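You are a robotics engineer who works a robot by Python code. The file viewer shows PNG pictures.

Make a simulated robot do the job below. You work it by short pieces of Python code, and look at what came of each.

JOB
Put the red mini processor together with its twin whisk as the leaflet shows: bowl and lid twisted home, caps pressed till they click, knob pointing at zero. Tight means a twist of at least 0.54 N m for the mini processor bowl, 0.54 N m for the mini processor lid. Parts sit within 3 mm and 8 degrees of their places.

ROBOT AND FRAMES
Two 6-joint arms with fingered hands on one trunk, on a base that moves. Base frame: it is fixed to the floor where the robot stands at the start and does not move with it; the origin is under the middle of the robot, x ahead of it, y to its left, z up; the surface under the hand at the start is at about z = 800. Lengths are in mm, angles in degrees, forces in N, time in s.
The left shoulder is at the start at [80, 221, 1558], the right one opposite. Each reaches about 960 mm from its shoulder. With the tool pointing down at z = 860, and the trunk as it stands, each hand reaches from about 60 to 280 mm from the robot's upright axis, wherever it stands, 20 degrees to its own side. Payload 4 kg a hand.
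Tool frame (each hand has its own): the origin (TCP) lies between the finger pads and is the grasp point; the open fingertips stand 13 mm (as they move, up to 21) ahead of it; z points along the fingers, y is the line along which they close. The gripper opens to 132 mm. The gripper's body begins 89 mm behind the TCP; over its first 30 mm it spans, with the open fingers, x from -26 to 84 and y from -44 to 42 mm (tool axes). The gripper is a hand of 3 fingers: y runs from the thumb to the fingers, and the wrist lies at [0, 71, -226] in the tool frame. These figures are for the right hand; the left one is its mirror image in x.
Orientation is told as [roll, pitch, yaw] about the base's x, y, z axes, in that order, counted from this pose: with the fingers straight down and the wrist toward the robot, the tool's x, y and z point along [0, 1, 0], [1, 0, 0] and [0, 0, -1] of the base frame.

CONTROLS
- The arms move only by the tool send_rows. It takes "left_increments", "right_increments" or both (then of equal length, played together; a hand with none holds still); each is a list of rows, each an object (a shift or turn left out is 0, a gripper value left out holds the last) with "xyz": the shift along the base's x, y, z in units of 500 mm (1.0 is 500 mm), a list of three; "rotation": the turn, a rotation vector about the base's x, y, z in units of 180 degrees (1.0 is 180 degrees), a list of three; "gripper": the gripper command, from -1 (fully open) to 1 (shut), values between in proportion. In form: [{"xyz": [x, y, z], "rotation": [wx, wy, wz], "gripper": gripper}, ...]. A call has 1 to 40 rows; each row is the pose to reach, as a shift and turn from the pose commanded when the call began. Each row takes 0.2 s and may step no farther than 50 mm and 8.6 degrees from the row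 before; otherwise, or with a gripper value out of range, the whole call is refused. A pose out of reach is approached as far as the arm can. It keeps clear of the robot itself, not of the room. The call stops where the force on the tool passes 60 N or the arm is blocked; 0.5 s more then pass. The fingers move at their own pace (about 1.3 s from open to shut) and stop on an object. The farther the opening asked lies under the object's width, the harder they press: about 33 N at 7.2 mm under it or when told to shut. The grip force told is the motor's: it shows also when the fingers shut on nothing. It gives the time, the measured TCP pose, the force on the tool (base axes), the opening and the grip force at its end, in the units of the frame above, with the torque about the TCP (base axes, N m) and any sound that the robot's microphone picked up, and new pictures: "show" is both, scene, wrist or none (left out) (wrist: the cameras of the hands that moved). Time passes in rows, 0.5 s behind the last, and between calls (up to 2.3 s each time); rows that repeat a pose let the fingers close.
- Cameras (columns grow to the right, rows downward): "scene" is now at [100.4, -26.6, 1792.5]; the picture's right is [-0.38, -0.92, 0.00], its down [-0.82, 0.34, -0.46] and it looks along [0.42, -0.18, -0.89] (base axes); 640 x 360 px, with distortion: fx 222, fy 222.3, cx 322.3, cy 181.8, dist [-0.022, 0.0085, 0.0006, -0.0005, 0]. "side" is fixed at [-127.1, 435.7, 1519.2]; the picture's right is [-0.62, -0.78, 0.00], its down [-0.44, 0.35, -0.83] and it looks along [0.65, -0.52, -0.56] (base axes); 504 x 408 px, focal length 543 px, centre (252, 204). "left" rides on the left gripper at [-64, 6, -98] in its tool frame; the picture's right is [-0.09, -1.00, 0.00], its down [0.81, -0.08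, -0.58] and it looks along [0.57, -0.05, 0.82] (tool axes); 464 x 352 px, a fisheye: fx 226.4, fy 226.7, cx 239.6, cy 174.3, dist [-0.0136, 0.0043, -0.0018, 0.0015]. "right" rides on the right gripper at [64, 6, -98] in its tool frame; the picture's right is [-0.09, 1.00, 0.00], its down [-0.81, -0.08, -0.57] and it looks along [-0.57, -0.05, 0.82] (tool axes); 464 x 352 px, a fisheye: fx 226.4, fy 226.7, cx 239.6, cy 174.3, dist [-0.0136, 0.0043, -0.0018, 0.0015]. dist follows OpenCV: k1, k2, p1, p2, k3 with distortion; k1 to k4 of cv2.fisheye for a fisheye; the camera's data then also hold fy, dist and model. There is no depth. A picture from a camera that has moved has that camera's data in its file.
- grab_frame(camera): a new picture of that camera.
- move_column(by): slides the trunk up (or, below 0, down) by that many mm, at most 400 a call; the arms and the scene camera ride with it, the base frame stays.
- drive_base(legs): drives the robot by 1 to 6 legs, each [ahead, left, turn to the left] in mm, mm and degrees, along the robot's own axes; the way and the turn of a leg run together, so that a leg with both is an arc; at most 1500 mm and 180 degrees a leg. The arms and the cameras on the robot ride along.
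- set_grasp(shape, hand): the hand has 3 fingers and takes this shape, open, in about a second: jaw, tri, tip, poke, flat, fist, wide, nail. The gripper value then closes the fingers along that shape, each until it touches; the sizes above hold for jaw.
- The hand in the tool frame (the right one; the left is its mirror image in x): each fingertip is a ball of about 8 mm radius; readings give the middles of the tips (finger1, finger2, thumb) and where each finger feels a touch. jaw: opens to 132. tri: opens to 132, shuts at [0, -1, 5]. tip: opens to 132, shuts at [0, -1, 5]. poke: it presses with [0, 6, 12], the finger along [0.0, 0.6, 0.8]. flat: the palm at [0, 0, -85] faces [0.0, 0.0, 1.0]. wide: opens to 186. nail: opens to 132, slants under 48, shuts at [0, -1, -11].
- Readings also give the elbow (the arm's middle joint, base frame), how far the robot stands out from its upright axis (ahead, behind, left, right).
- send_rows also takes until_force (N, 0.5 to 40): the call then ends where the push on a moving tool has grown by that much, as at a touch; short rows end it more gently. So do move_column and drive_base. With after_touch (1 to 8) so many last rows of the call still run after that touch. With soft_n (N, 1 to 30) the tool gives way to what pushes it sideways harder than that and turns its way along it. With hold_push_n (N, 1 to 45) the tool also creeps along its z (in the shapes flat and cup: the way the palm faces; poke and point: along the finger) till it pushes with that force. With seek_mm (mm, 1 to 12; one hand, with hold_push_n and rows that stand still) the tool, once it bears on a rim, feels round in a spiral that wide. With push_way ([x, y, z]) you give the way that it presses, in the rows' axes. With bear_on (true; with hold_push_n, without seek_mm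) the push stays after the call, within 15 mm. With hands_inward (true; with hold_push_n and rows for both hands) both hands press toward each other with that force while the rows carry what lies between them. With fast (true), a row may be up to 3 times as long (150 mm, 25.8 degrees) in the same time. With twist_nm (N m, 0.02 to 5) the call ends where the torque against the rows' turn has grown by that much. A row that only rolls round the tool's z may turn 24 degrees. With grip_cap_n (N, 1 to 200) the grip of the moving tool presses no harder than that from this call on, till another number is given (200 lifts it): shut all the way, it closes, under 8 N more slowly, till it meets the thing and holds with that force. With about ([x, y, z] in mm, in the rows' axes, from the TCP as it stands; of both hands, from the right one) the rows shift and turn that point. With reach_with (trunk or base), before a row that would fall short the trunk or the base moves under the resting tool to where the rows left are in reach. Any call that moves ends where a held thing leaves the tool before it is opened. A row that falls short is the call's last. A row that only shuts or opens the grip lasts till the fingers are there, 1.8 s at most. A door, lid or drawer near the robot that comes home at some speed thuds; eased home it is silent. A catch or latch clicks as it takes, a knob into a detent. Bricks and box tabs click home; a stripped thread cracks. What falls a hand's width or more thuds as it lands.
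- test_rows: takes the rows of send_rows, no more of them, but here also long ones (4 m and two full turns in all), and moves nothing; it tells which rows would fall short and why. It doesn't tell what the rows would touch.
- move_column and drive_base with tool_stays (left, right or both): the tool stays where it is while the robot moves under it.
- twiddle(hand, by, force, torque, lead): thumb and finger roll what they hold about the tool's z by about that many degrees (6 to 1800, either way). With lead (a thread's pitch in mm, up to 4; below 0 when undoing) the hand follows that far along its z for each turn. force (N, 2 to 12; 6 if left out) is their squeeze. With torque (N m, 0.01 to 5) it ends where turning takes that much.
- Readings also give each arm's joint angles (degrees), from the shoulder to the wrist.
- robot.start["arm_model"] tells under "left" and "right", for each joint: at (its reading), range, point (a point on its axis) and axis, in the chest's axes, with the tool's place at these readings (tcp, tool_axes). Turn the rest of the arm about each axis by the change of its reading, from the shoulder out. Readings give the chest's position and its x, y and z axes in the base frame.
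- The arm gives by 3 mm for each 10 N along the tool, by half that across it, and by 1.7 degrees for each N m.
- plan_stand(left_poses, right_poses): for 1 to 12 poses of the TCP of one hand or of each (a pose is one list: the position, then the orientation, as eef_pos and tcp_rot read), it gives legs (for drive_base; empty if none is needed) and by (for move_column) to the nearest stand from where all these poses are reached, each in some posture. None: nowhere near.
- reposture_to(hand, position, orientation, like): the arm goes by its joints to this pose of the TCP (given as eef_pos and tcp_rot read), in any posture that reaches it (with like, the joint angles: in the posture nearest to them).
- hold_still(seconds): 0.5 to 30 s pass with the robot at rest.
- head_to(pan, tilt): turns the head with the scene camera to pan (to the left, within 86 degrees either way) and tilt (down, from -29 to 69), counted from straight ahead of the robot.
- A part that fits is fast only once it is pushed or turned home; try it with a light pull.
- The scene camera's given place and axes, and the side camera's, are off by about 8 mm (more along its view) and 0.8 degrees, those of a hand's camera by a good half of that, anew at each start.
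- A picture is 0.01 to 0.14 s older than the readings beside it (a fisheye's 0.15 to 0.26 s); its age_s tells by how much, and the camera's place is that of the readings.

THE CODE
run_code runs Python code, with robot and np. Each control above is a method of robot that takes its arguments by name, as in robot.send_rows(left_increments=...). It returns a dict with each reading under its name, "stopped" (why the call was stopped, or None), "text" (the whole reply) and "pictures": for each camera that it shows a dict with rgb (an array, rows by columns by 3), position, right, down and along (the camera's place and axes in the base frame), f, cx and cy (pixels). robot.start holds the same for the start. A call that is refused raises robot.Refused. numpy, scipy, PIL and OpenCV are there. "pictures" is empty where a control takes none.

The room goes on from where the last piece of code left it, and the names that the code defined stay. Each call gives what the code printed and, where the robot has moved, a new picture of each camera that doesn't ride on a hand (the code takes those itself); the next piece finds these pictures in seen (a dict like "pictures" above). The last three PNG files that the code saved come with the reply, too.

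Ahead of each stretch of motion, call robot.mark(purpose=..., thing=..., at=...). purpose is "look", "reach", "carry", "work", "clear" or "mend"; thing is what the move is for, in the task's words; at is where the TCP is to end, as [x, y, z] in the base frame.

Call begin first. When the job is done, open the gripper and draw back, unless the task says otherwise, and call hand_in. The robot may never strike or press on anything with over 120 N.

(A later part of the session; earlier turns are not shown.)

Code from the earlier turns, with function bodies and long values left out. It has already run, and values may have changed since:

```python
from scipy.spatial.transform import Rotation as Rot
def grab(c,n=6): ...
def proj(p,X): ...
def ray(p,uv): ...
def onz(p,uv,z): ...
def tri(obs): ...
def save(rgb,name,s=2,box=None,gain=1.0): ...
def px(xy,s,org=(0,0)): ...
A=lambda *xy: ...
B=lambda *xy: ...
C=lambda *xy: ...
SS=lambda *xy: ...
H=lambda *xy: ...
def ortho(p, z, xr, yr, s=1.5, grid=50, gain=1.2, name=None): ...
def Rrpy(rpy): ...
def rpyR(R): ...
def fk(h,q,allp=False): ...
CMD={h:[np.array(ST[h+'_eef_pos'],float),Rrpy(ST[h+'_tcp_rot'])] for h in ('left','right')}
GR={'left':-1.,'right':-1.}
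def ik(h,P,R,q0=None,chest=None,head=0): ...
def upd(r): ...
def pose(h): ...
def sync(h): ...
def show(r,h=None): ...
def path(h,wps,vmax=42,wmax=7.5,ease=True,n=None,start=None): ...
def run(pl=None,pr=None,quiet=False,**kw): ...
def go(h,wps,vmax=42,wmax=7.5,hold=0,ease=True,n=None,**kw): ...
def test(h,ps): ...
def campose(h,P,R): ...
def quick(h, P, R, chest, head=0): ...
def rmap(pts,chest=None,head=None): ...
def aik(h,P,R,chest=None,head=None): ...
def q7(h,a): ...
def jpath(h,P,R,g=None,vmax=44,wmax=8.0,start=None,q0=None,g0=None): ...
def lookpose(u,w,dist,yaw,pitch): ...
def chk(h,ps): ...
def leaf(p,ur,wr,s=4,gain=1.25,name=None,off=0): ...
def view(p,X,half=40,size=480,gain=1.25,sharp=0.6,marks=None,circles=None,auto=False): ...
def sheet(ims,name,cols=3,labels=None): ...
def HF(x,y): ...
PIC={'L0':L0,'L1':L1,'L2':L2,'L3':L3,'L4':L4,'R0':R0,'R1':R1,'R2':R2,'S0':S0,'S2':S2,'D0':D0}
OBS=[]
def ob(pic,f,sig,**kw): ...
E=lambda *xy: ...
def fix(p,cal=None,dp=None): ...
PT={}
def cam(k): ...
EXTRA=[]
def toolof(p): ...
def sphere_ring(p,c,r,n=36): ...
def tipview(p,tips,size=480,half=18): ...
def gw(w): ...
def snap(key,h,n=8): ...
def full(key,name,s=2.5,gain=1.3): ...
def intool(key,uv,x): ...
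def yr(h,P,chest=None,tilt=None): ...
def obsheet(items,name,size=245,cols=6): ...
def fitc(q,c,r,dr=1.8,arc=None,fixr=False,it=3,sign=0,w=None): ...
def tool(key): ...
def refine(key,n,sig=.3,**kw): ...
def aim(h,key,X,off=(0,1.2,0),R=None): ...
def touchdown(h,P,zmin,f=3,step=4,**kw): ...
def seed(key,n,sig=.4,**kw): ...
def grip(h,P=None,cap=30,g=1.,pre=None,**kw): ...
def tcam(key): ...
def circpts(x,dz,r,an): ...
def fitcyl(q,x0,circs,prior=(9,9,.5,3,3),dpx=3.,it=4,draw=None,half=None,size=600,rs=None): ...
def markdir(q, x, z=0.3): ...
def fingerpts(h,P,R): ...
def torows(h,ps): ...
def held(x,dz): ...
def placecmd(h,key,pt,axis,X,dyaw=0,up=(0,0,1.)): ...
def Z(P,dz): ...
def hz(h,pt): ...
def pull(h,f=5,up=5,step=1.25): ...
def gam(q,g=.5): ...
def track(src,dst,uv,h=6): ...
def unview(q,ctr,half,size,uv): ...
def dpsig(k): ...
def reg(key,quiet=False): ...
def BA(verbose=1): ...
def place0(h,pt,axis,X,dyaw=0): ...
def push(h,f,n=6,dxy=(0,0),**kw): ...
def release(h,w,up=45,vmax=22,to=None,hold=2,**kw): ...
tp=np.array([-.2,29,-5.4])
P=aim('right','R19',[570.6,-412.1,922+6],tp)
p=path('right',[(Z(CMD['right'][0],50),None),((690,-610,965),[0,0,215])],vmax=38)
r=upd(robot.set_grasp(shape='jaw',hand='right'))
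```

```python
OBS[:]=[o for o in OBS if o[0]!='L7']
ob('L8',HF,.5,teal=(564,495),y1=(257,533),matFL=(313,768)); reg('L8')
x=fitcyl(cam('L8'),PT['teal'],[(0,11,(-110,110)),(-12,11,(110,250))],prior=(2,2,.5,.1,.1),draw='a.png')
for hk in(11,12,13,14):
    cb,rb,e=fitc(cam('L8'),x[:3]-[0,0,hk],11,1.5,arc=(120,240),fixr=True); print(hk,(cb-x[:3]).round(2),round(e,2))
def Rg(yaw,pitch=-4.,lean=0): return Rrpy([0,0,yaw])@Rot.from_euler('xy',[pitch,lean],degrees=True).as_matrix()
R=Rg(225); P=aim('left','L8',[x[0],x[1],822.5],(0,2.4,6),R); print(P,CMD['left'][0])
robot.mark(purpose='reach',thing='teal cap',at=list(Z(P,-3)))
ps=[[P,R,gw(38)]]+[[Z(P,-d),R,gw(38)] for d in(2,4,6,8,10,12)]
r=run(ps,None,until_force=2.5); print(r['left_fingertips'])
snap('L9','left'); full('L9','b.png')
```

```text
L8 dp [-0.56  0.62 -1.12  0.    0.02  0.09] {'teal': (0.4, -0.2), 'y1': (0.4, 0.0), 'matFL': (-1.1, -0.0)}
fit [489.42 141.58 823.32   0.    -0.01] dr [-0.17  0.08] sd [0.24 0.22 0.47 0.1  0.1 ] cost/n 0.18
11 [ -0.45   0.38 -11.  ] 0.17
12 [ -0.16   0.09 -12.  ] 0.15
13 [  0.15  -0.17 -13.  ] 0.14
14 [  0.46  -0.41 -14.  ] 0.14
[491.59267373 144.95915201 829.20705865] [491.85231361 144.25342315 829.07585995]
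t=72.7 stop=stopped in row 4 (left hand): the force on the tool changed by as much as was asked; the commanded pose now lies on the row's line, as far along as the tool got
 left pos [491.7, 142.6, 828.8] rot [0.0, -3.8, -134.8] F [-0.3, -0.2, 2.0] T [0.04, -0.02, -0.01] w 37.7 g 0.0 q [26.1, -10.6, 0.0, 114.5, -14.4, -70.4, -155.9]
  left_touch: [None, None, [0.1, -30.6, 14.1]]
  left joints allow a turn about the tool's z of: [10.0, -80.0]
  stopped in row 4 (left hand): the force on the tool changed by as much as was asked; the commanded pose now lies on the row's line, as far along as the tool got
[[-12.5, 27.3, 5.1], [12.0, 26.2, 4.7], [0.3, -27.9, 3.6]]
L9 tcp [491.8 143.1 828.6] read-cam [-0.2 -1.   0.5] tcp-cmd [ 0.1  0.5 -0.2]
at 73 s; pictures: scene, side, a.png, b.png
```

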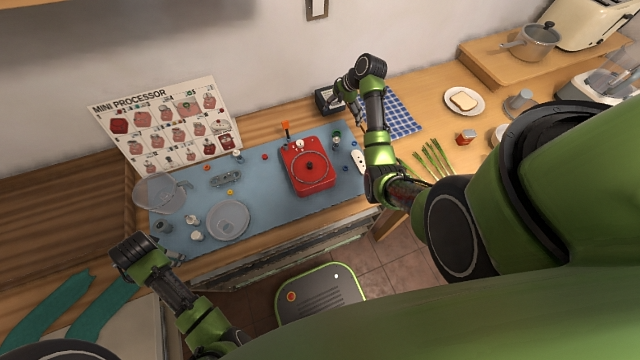

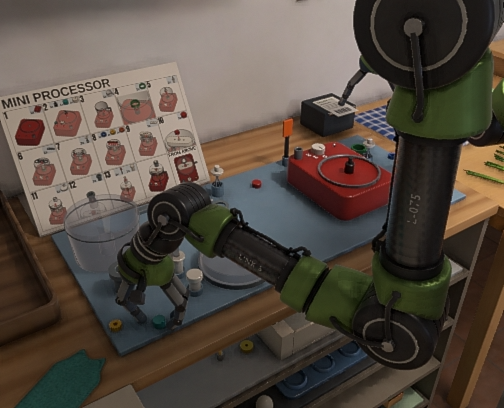

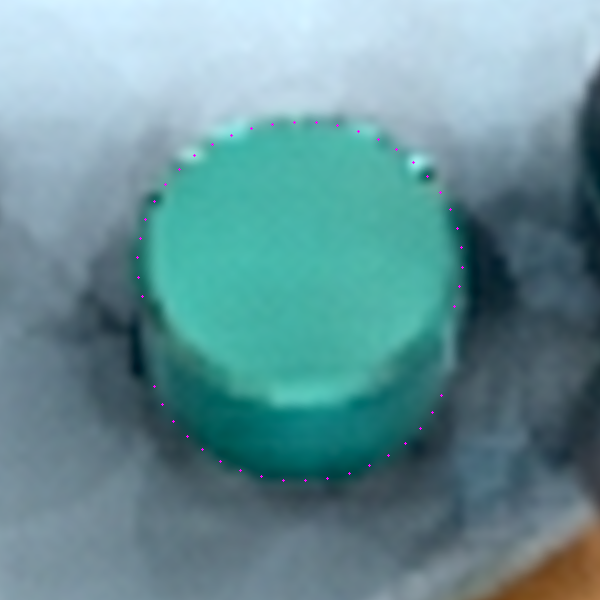

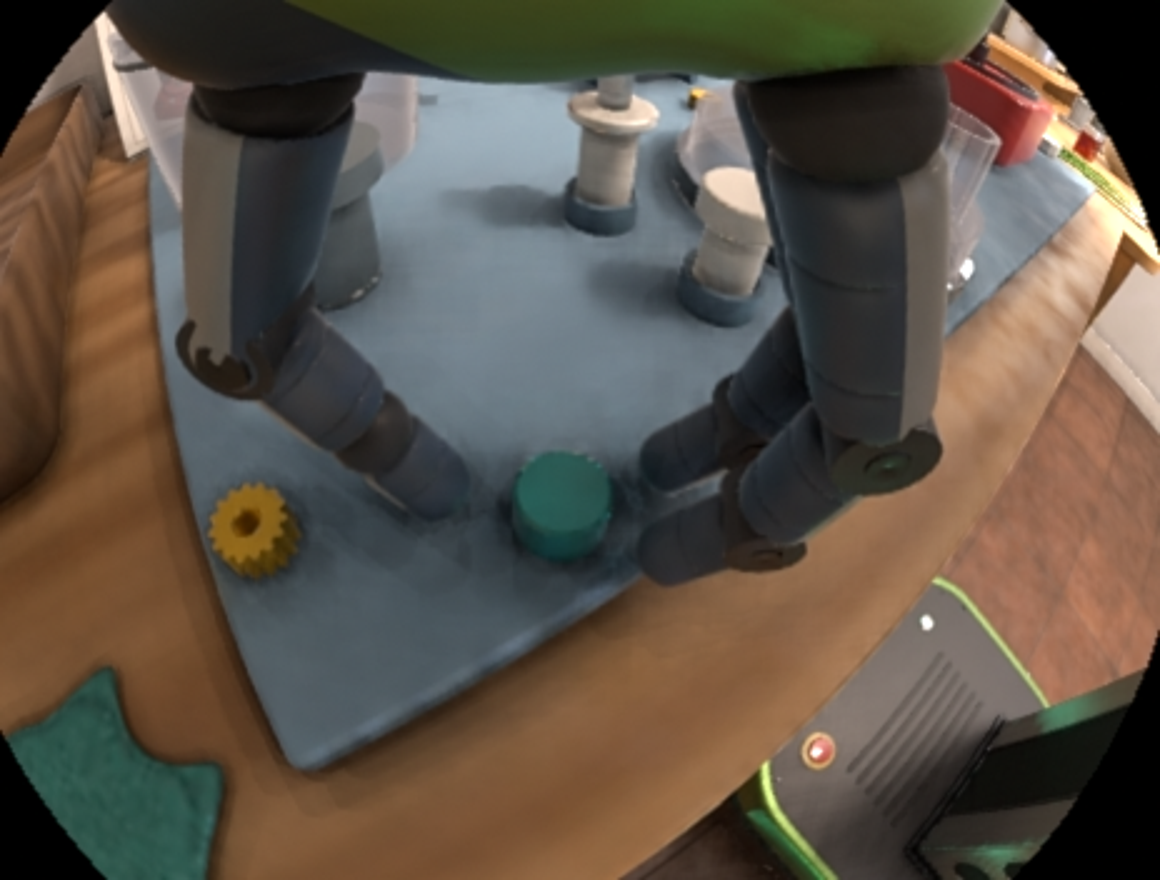

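```python
ob('L9',HF,.5,teal=(563,492),y1=(245,520),matFL=(305,764))
EXTRA.append(lambda c,d,P:(P['teal'][2]-12.4-(PIC['L9']['tcp'][2]+d['L9'][2]-16.2))/.8)
BA(); print(PT['teal'])
xt=fitcyl(tcam('L9'),(0,-2.4,-4.5,-4,0),[(0,11,(-110,110)),(-12.4,11,(110,250))],prior=(3,3,.6,.3,.3))
tp_,ta=held(xt,-3); print(tp_)
P,R=CMD['left']; d=R@(tp_-[0,2.2,0]); d[2]=0; print(d)
P=P+d
r=run([[Z(P,-.4),R,gw(28)],[Z(P,-1.2),R,gw(28)],[Z(P,-1.2),R,1],[Z(P,-1.2),R,1],[Z(P,-1.2),R,1]],None,grip_cap_n=18); print(r['left_fingertips'])
snap('L10','left'); full('L10','b.png')
xt=fitcyl(tcam('L10'),(0,-2.4,-3.5,-4,0),[(0,11,(-110,110)),(-12.4,11,(150,230))],prior=(3,3,.6,3,3),draw='a.png')
```

```text
cost 67.4 n 249
left [-1.5   4.03 -3.37 -0.15  0.07  0.12] [0.98 1.07 0.96 0.19 0.18 0.13]
right [-4.73 -1.45 -9.41 -0.16  0.49 -0.51] [0.54 0.66 0.89 0.08 0.09 0.1 ]
  res R15 beat1 [-1.3 -0.1]
  res R19 red [-0.3 -2.2]
[489.9319948  141.36145937 824.40354001]
fit [ 0.36 -1.43 -4.82 -3.88 -0.  ] dr [-0.14 -0.28] sd [0.35 0.1  0.56 0.29 0.3 ] cost/n 0.20
[0.35659769 1.63397642 7.81226227]
[ 0.28617028 -0.21789977  0.        ]
t=75.1 stop=None
 left pos [492.0, 141.7, 826.4] rot [0.1, -4.1, -134.8] F [1.1, 0.5, 2.0] T [0.02, 0.0, -0.03] w 13.0 g 17.2 q [26.1, -10.4, 0.0, 114.0, -14.1, -70.6, -155.9]
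  left_mean force: [1.29, 0.68, 2.42]
  left_touch: [[-8.3, 8.7, 4.9], [7.6, 10.2, 4.6], [0.6, -9.0, 3.7]]
  right_mean force: [-0.1, -0.24, -0.36]
  left joints allow a turn about the tool's z of: [10.0, -80.0]
[[-12.0, 12.1, 4.3], [11.3, 13.5, 4.8], [0.4, -15.2, 3.0]]
L10 tcp [492.  142.3 826.4] read-cam [ 0.1 -1.2 -0. ] tcp-cmd [-0.  -0.1 -1.2]
fit [ 0.62 -1.46 -3.6  -0.54 -0.06] dr [-0.19 -0.01] sd [0.51 0.18 0.56 2.14 2.77] cost/n 0.15
at 75 s; pictures: scene, side, b.png, a.png
```

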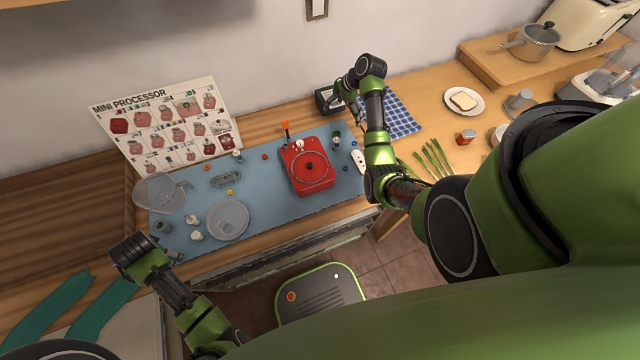

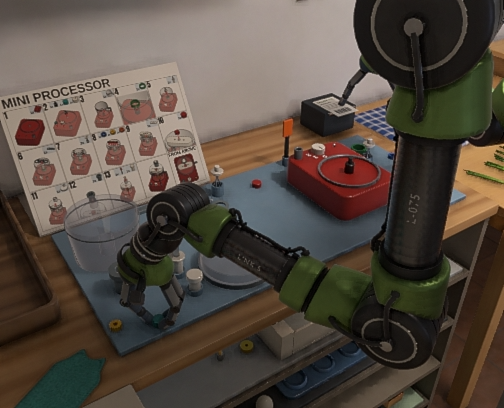

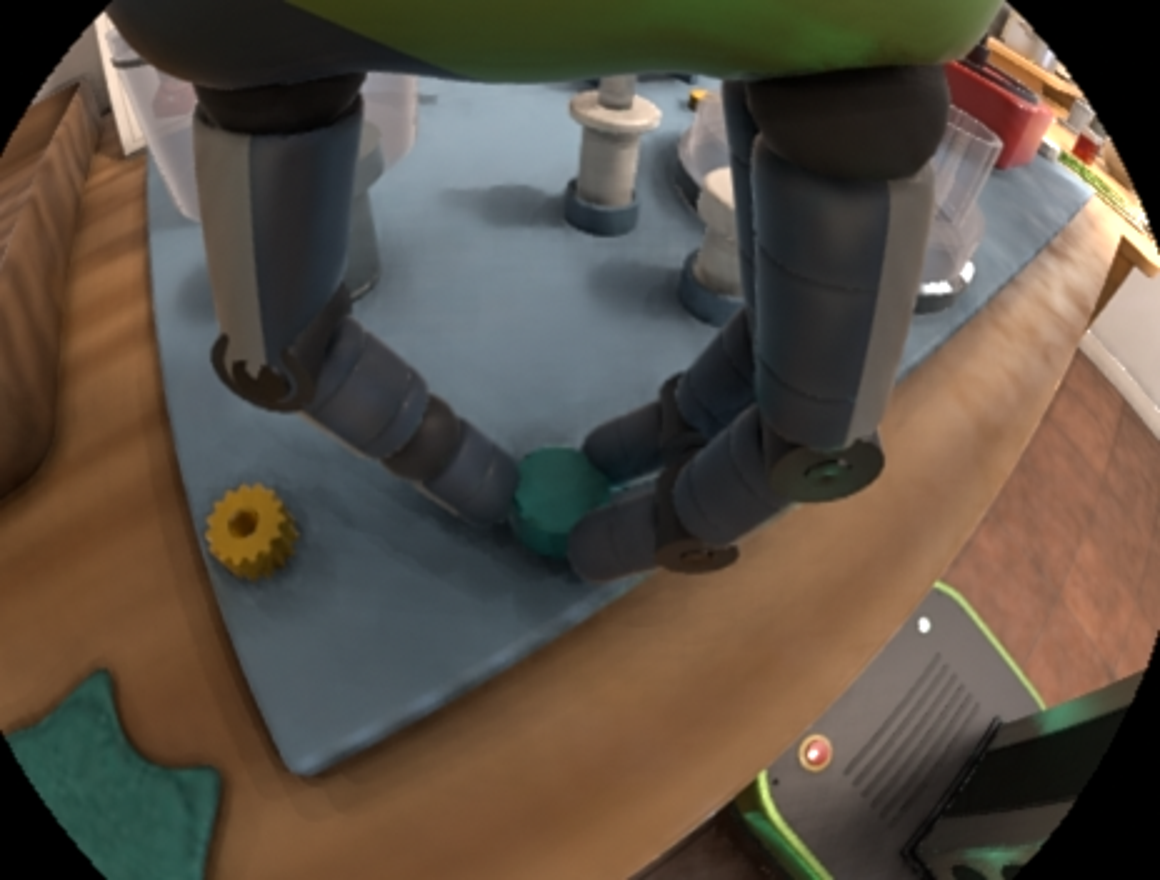

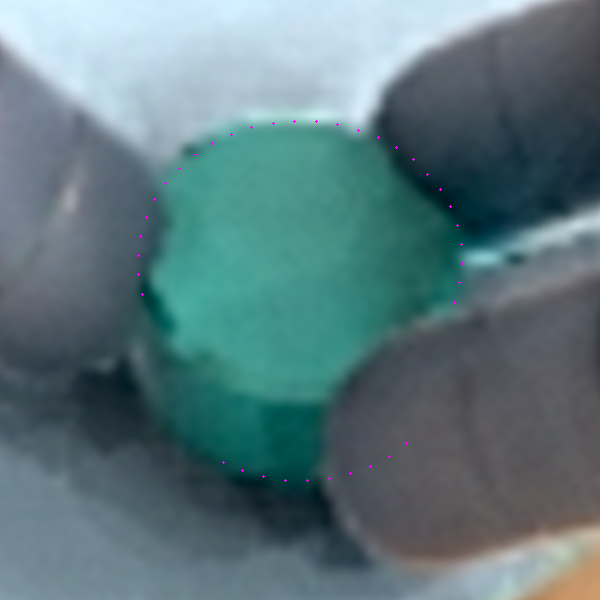

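```python
P=CMD['left'][0]; R=Rg(180)
p=path('left',[(Z(P,10),None),(Z(P,95),None),((530,-20,975),Rg(210)),((620,-330,970),Rg(186)),((679,-473,938),R)],vmax=45); assert chk('left',p)
robot.mark(purpose='carry',thing='teal cap to its pin',at=[679,-473,938])
r=run(p+[p[-1]]*2); print(r['left_fingertips'])
snap('L11','left'); full('L11','a.png')
xt=fitcyl(tcam('L11'),(0.6,-1.4,-3.6,-2,0),[(0,11,(-20,110)),(0,11,(170,215)),(-12.4,11,(110,185))],prior=(3,3,.6,3,3),draw='b.png')
```

```text
left reach margin 34 bend max 100 roll 132..159
t=80.1 stop=None
 left pos [680.1, -471.9, 935.7] rot [-0.4, -4.3, -179.7] F [-0.5, 0.5, -0.4] T [-0.02, 0.0, 0.0] w 12.8 g 18.5 q [-40.8, 48.4, 0.0, 47.7, -26.1, -71.2, -132.0]
  left_mean force: [0.13, -0.53, -0.43]
  left_touch: [[-7.8, 7.4, 5.0], [8.0, 8.9, 4.7], [0.1, -9.3, 3.7]]
  right_mean force: [0.25, 0.38, 0.18]
  left joints allow a turn about the tool's z of: [30.0, -30.0]
[[-12.0, 12.1, 4.3], [11.4, 13.1, 4.5], [0.4, -15.2, 3.0]]
L11 tcp [ 680.2 -471.2  935.3] read-cam [-0.2 -1.4  0.8] tcp-cmd [ 1.2  1.8 -2.7]
fit [ 1.25 -0.53 -3.65 -0.32  4.93] dr [-0.21 -0.14  0.18] sd [0.34 0.32 0.56 1.94 1.37] cost/n 0.11
at 80 s; pictures: scene, side, a.png, b.png
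```

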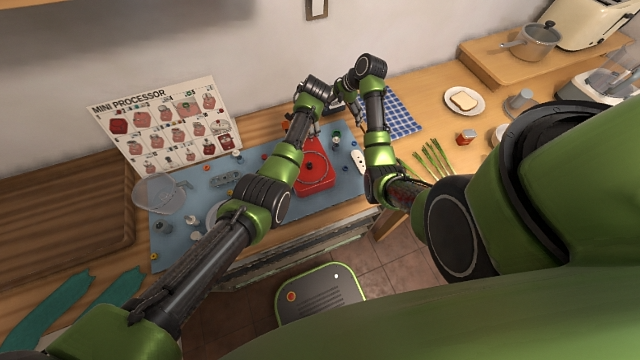

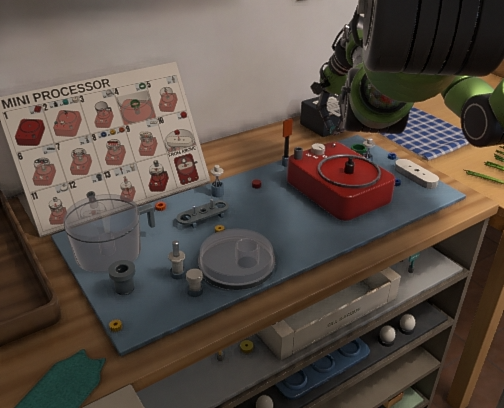

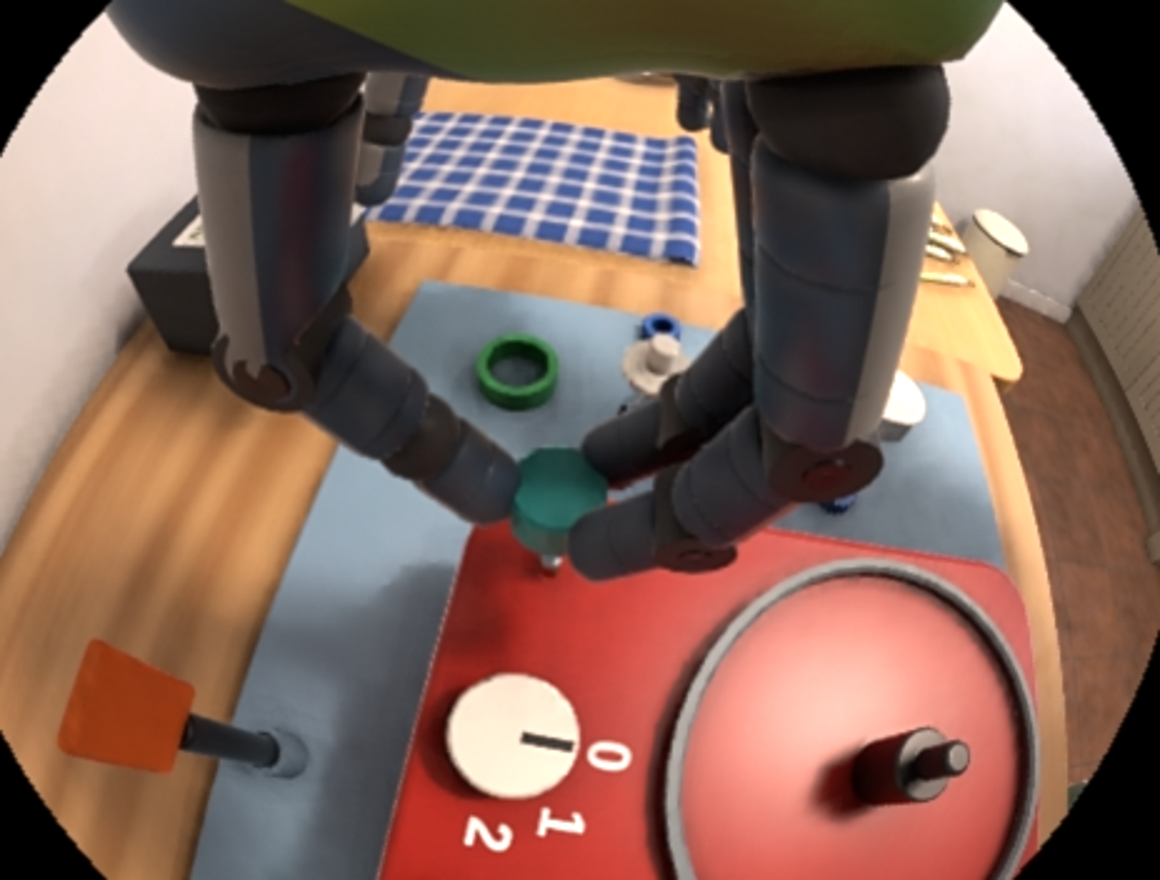

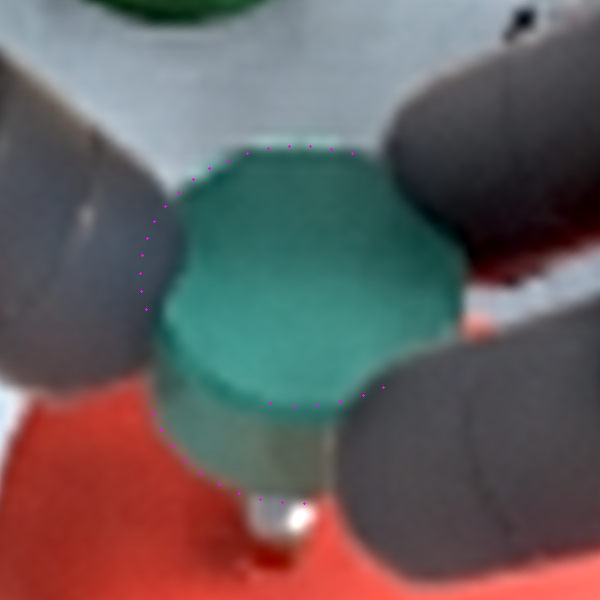

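```python
ob('L11',HF,.5,tpin=(551,562),d0=(609,756),d2=(488,835),green=(517,364),blueB=(661,325),beat2=(664,344),matBR=(423,281))
BA(); reg('L11')
xt=fitcyl(tcam('L11'),(0.8,-1.4,-3.6,-2,0),[(0,11,(-12,50)),(0,11,(-98,-76)),(0,11,(120,185)),(-12.4,11,(95,170))],prior=(3,3,.6,3,3),draw='b.png',dpx=2,rs=.15)
tb,ta=held(xt,-12.4); Pm,Rm=tool('L11'); print(Pm+Rm@tb,Rm@ta,PT['tpin'])
x=fitcyl(cam('L11'),[682,-421.4,897],[(0,15.8,(-180,180))],prior=(2,2,.5,.2,.2)); print(markdir(cam('L11'),x))
```

```text
cost 71.5 n 256
left [-1.66  4.46 -3.34 -0.07  0.08  0.18] [0.75 0.91 0.85 0.16 0.15 0.12]
right [-4.78 -1.36 -9.08 -0.12  0.5  -0.53] [0.48 0.62 0.84 0.08 0.09 0.09]
  res R15 beat1 [-1.3 -0.1]
  res R19 red [-0.3 -2.3]
  res L11 tpin [0.1 1.4]
L11 dp [ 0.08 -0.3   0.29  0.01 -0.02 -0.04] {'tpin': (0.1, 1.3), 'd0': (0.1, 0.1), 'd2': (0.0, -0.6), 'green': (-0.5, 0.1), 'blueB': (0.2, -0.3), 'beat2': (0.1, -0.6), 'matBR': (0.0, 0.3)}
fit [ 1.62 -1.19 -3.73  3.19  6.32] dr [-0.01 -0.07 -0.12  0.07] sd [0.3  0.18 0.51 1.36 0.97] cost/n 0.14
[ 678.56098471 -471.6805742   919.61999705] [ 0.01877876 -0.11462804  0.99323098] [ 678.03949581 -473.35158926  889.55410821]
fit [ 682.45 -421.55  897.08    0.01   -0.  ] dr [0.17] sd [0.06 0.08 0.49 0.2  0.2 ] cost/n 0.04
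175.0223143579132
at 80 s; pictures: b.png
```

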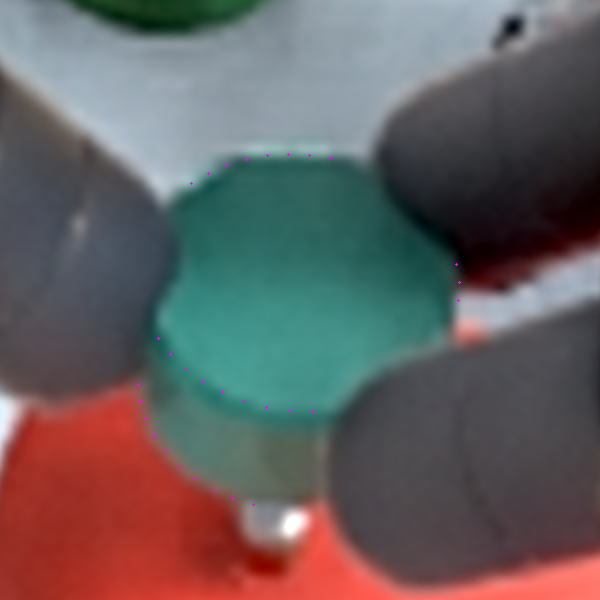

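```python
xt=fitcyl(tcam('L11'),(0.8,-1.4,-3.6,4,0),[(-.5,11,(-12,50)),(-.5,11,(-98,-76)),(-12.1,11,(95,170))],prior=(3,3,.6,1,1),dpx=2,rs=.15)
tb,ta=held(xt,-12.4); Pm,Rm=tool('L11'); print(Pm+Rm@tb,Rm@ta,PT['tpin'])
Pk,Rk=placecmd('left','L11',tb,ta,PT['tpin']); Rk=CMD['left'][1]; print(Pk,CMD['left'][0])
robot.mark(purpose='carry',thing='teal cap onto its pin',at=list(Z(Pk,-7)))
go('left',[(Z(Pk,15),Rk),(Z(Pk,4),Rk)],vmax=14)
r=touchdown('left',Z(Pk,4),Pk[2]-14,6,3); print('cap bottom',hz('left',tb))
snap('L12','left'); full('L12','a.png')
```

```text
fit [ 0.65 -1.03 -3.38  3.9  -0.01] dr [0.06 0.01 0.04] sd [0.36 0.18 0.52 0.93 0.99] cost/n 0.07
[ 678.90378473 -472.080804    919.87895855] [ 0.0063897  -0.00443315  0.99996976] [ 678.03949581 -473.35158926  889.55410821]
[ 678.03538698 -474.20118086  907.68071876] [ 679. -473.  938.]
t=81.3 stop=None
 left pos [678.0, -471.7, 909.7] rot [-0.4, -4.3, -179.7] F [-0.4, -0.1, -0.6] T [-0.01, 0.03, 0.01] w 12.8 g 18.0 q [-40.9, 48.7, 0.0, 42.9, -26.9, -67.2, -129.6]
  left_touch: [[-7.3, 8.1, 5.3], [8.3, 9.0, 4.6], [0.4, -9.2, 3.5]]
  left joints allow a turn about the tool's z of: [30.0, -20.0]
t=83.2 stop=stopped in row 6 (left hand): the force on the tool changed by as much as was asked; the commanded pose now lies on the row's line, as far along as the tool got
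 left pos [679.1, -473.4, 897.7] rot [-0.3, -4.3, -179.9] F [-2.2, 0.1, 3.9] T [0.0, 0.03, 0.02] w 12.7 g 18.5 q [-40.9, 49.5, 0.0, 39.3, -27.4, -64.8, -128.3]
  left_touch: [[-8.3, 8.1, 4.9], [8.3, 8.4, 4.4], [-0.1, -9.3, 4.4]]
  left joints allow a turn about the tool's z of: [30.0, -20.0]
  stopped in row 6 (left hand): the force on the tool changed by as much as was asked; the commanded pose now lies on the row's line, as far along as the tool got
cap bottom [ 677.7 -474.   882. ]
L12 tcp [ 679.4 -473.   897.6] read-cam [-0.6 -0.7  0.2] tcp-cmd [ 0.3  0.4 -0.1]
at 83 s; pictures: scene, side, a.png
```

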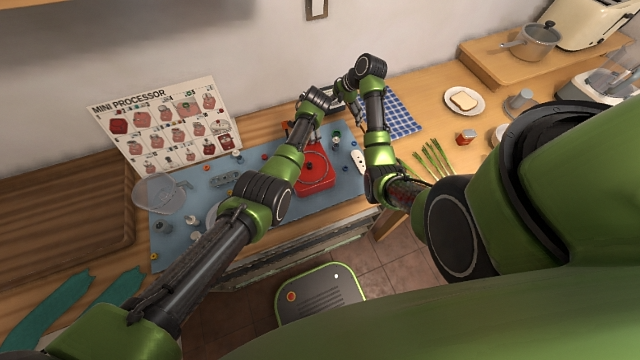

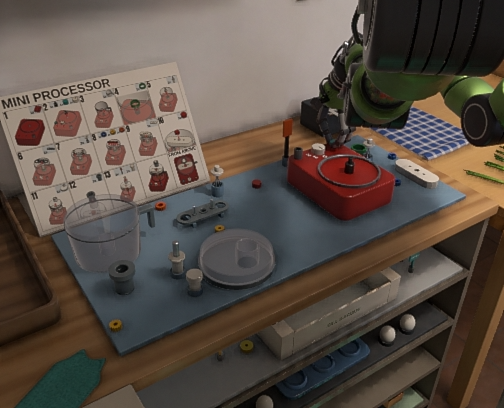

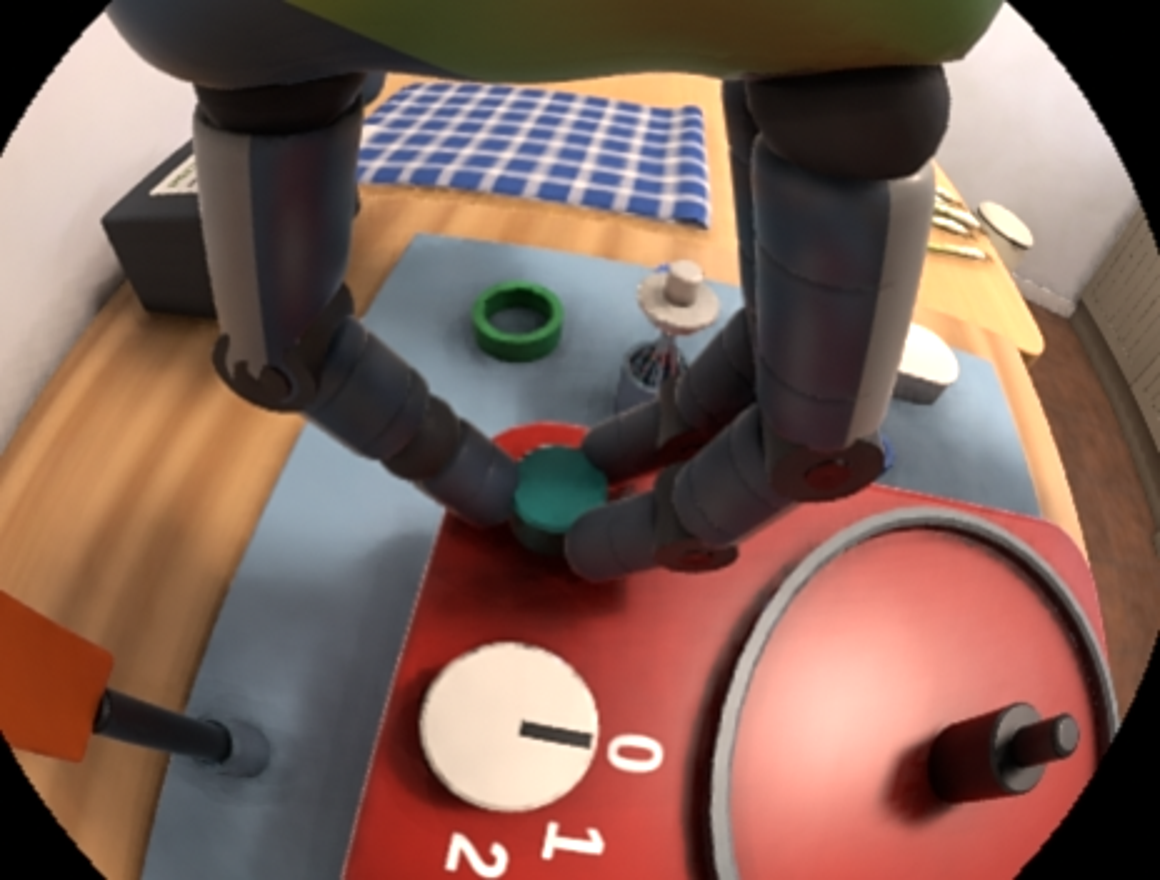

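```python
robot.mark(purpose='work',thing='press the teal cap till it clicks',at=list(Z(CMD['left'][0],-1)))
r=push('left',18,7,dxy=(-.4,0),grip_cap_n=26); print('cap bottom',hz('left',tb),r['left_fingertips'])
```

```text
t=85.1 stop=None
 left pos [680.7, -474.1, 894.6] rot [-0.2, -4.1, -179.7] F [-2.4, 2.8, 14.8] T [0.09, 0.04, 0.0] w 15.0 g 25.9 q [-40.9, 50.5, 0.0, 36.8, -28.0, -63.2, -127.4]
  left_mean force: [-2.75, 2.68, 15.2]
  left_touch: [[-9.0, 9.5, 4.7], [8.0, 10.4, 3.9], [0.5, -7.0, 4.6]]
  right_mean force: [0.0, 0.13, 0.05]
  left joints allow a turn about the tool's z of: [30.0, -10.0]
cap bottom [ 679.4 -474.7  878.9] [[-11.6, 13.5, 5.3], [12.6, 14.8, 5.6], [-0.2, -12.4, 2.3]]
at 85 s; pictures: scene, side
```

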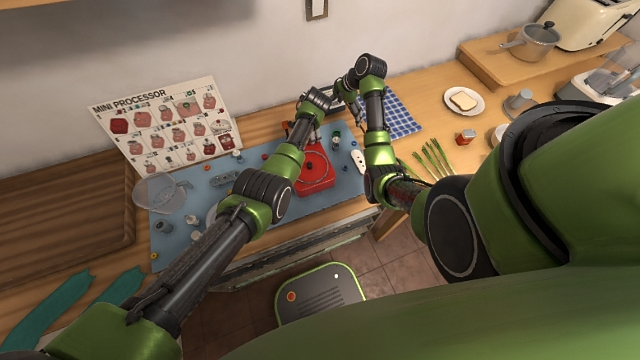

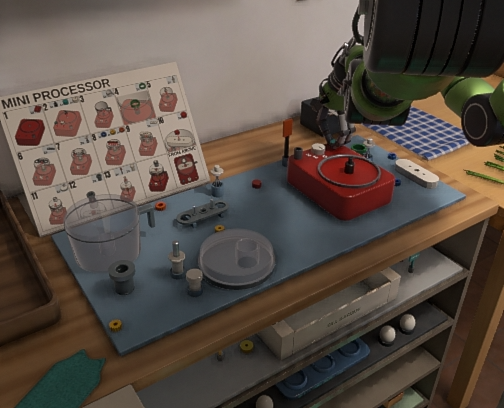

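```python
P,R=CMD['left']; THB=np.array([0,-11.3,13.7])
robot.mark(purpose='work',thing='press the teal cap till it clicks',at=[667,-473,908])
ps=[[Z(P,3),R,gw(32)],[Z(P,4),R,gw(32)],[Z(P,14),R,gw(32)],[Z(P,27),R,gw(28)]]
P2=np.array([678.3,-473.6,0])-R@THB; P2[2]=P[2]+29
ps+=[[(ps[-1][0]+P2)/2,R,.9],[P2,R,1],[P2,R,1],[P2,R,1]]
r=run(ps,None,grip_cap_n=200); print(r['left_fingertips']); sync('left')
snap('L13','left'); full('L13','a.png')
```

```text
t=87.3 stop=None
 left pos [666.2, -471.4, 915.8] rot [-0.3, -4.3, -179.8] F [0.8, 0.1, -0.3] T [0.0, 0.04, 0.01] w 9.7 g 0.0 q [-41.7, 46.2, 0.0, 48.6, -26.7, -70.4, -130.4]
  left_mean force: [-0.12, -0.05, 0.18]
  right_mean force: [-0.07, 0.14, 0.03]
  left joints allow a turn about the tool's z of: [30.0, -30.0]
[[-11.6, 2.2, 4.3], [12.3, 4.2, 4.6], [0.0, -19.5, 2.1]]
L13 tcp [ 665.6 -471.4  916.4] read-cam [ 1.1 -0.  -1.3] tcp-cmd [-0.6  0.   0.6]
at 87 s; pictures: scene, side, a.png
```

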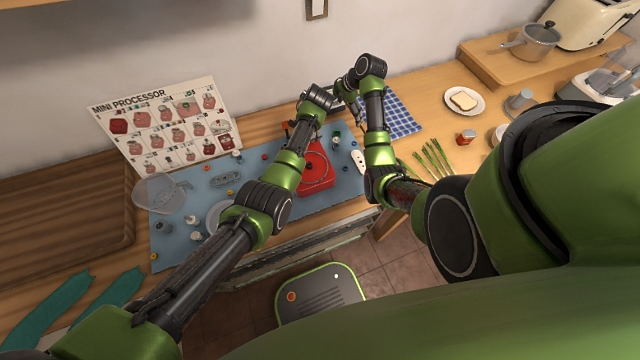

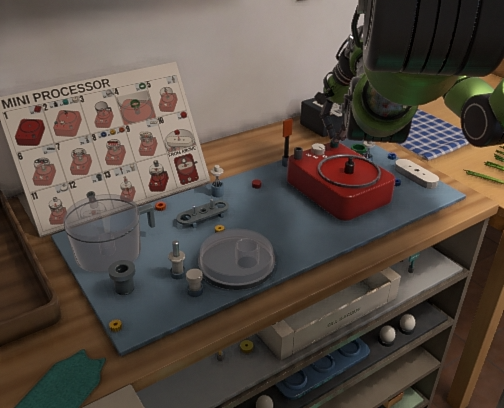

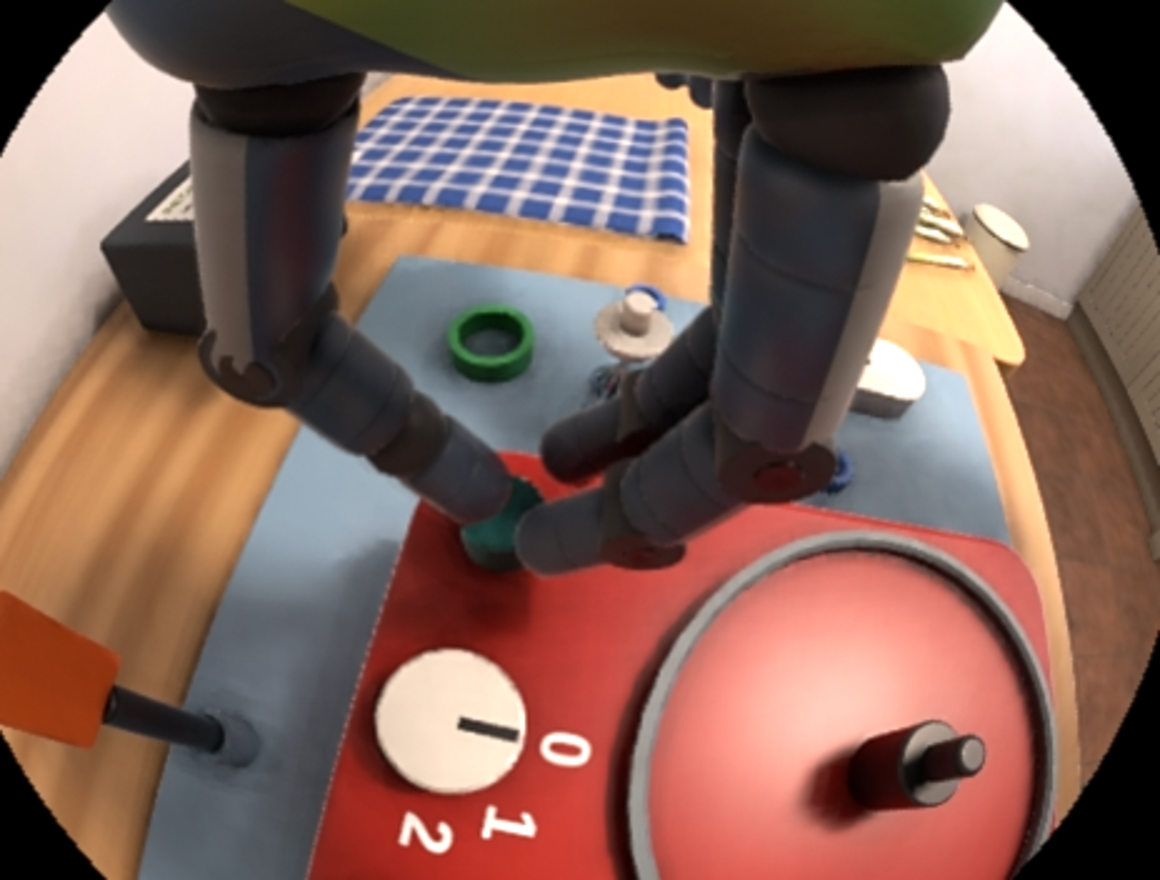

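```python
r=upd(robot.hold_still(seconds=.5)); show(r,'left'); print(r['left_fingertips'])
snap('L14','left'); full('L14','a.png')
```

```text
t=88.0 stop=None
 left pos [666.3, -471.4, 915.8] rot [-0.3, -4.3, -179.8] F [-0.1, -0.1, -0.4] T [-0.01, 0.0, 0.02] w 0.0 g 0.0 q [-41.7, 46.2, 0.0, 48.6, -26.7, -70.4, -130.4]
  left_mean force: [0.18, 0.55, -0.11]
  right_mean force: [-0.25, -0.05, -0.21]
[[-11.8, 4.6, 5.0], [11.2, 3.1, 4.8], [0.6, -10.6, 4.1]]
L14 tcp [ 665.7 -471.4  916.4] read-cam [ 1.2 -0.  -1.3] tcp-cmd [-0.5  0.   0.6]
at 88 s; pictures: scene, side, a.png
```

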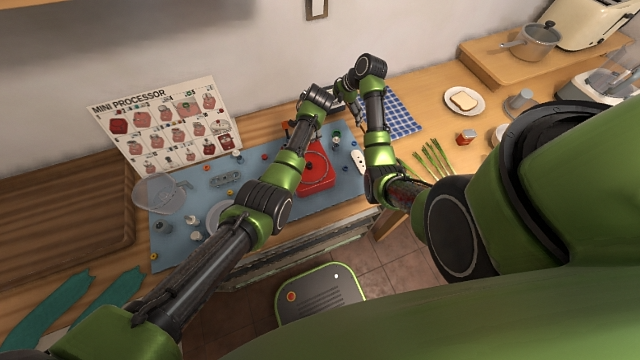

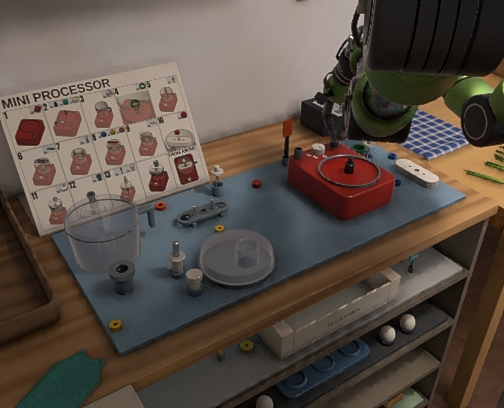

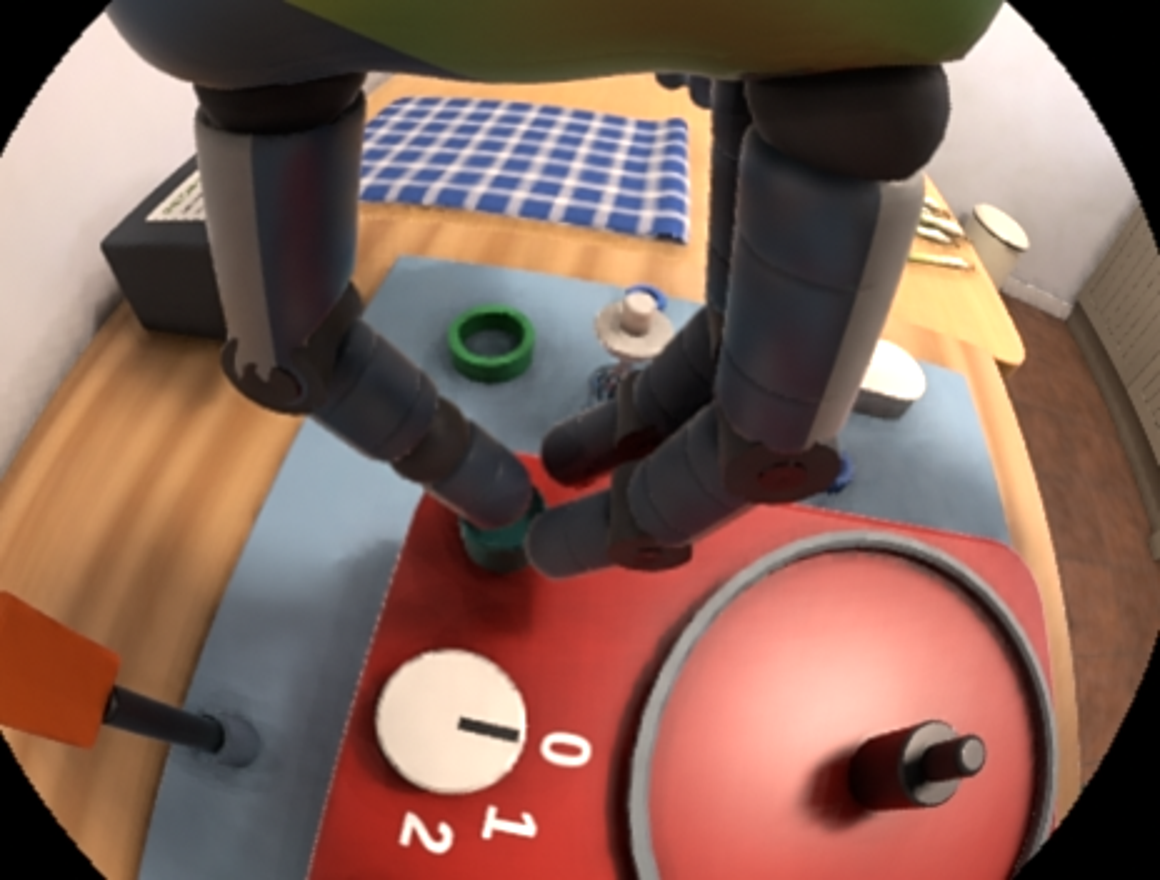

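```python
P=CMD['left'][0]+[0.8,-1.2,0]
r=touchdown('left',P,P[2]-14,4,3); print(hz('left',np.array([.6,-12,14])))
r=push('left',30,8); print(hz('left',np.array([.6,-12,14])),r['left_fingertips'])
```

```text
t=89.5 stop=stopped in row 5 (left hand): the force on the tool changed by as much as was asked; the commanded pose now lies on the row's line, as far along as the tool got
 left pos [668.3, -473.9, 908.1] rot [-0.3, -4.3, -179.8] F [0.3, 0.5, 0.8] T [0.0, 0.01, 0.02] w 0.0 g 32.4 q [-41.8, 47.0, 0.0, 45.9, -27.0, -68.7, -129.5]
  left joints allow a turn about the tool's z of: [30.0, -30.0]
  stopped in row 5 (left hand): the force on the tool changed by as much as was asked; the commanded pose now lies on the row's line, as far along as the tool got
[ 679.2 -474.4  893.2]
t=91.5 stop=None
 left pos [665.4, -474.3, 904.3] rot [-0.1, -3.9, -179.8] F [-12.3, 6.7, 29.4] T [0.07, -0.11, 0.1] w 0.0 g 33.2 q [-41.8, 47.5, 0.0, 43.7, -27.6, -67.0, -128.4]
  left_mean force: [-8.65, 4.19, 22.69]
  right_mean force: [0.08, 0.08, 0.22]
  left joints allow a turn about the tool's z of: [30.0, -20.0]
  heard: snap
[ 676.4 -474.8  889.5] [[-12.2, -5.3, -1.1], [12.0, -3.7, -1.8], [0.3, 3.1, -2.1]]
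at 92 s; pictures: scene, side
```

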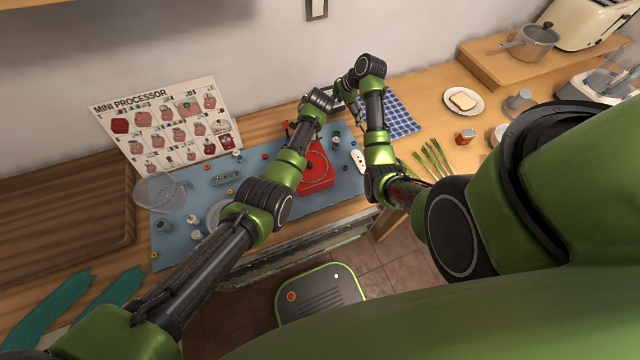

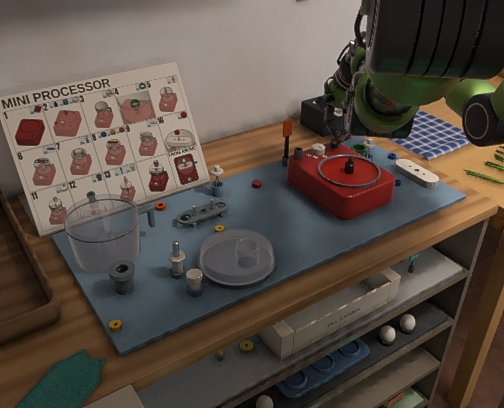

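```python
def multi(keys,X,half,circles=None,marks=None,name='a.png',size=480,cols=3,g=None):
    sheet([view(cam(k),X,half,size,auto=True,circles=circles,marks=marks) for k in keys],name,cols,keys)
bc=(722,121)
multi(['L0','L2','D8','R7','R16','L1'],[*bc,865],115,[(*bc,915,73),(*bc,812,64)])
```

```text
at 92 s; pictures: a.png
```

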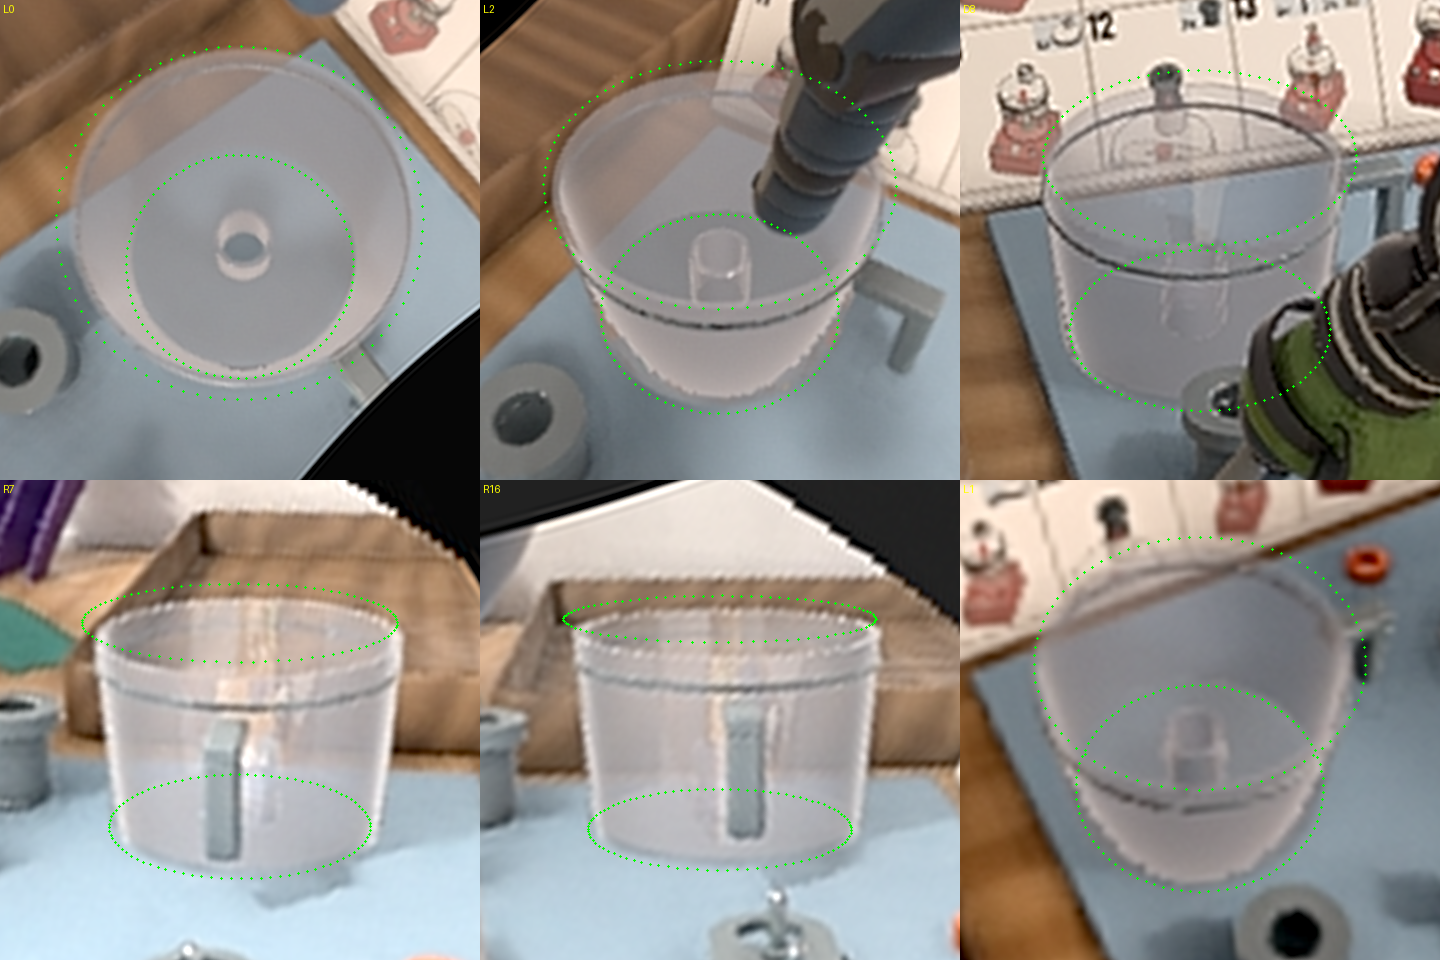

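```python
for P in[(725,122,900),(725,122,950),(725,122,985),(690,0,1020),(650,-150,1030),(600,-300,1030),(570,-412,1020),(570,-412,970)]: print(P,yr('left',P))
for c in[(70,-226,1430),(70,-226,1360)]:
    print(c)
    for P in[(725,122,900),(725,122,985),(570,-412,1020),(570,-412,970)]: print(P,yr('left',P,c))
for k in('L2','R7','R16','L1','D8'): print(k,end=' '); 
ob('L2',HF,.8,hTop=(401,440)); 
multi(['L2','L1','D4','R7','R16','S4'],[722,25,865],50,None,[(722,15,886),(722,15,835)])
```

```text
(725, 122, 900)  +81..185 -202..306
(725, 122, 950)  +93..184 -203..293
(725, 122, 985)  +100..183 -203..286
(690, 0, 1020)  +103..170 -192..259
(650, -150, 1030)  +92..152 -176..237
(600, -300, 1030)  +71..135 -158..222
(570, -412, 1020)  +50..125 -146..221
(570, -412, 970)  +41..126 -145..230
(70, -226, 1430)
(725, 122, 900)  +67..185 -202..320
(725, 122, 985)  +93..184 -203..293
(570, -412, 1020)  +44..125 -146..227
(570, -412, 970)  +33..126 -145..237
(70, -226, 1360)
(725, 122, 900)  +90..184 -203..297
(725, 122, 985)  +107..183 -204..280
(570, -412, 1020)  +57..124 -147..214
(570, -412, 970)  +47..125 -146..223
L2 R7 R16 L1 D8
at 92 s; pictures: a.png
```

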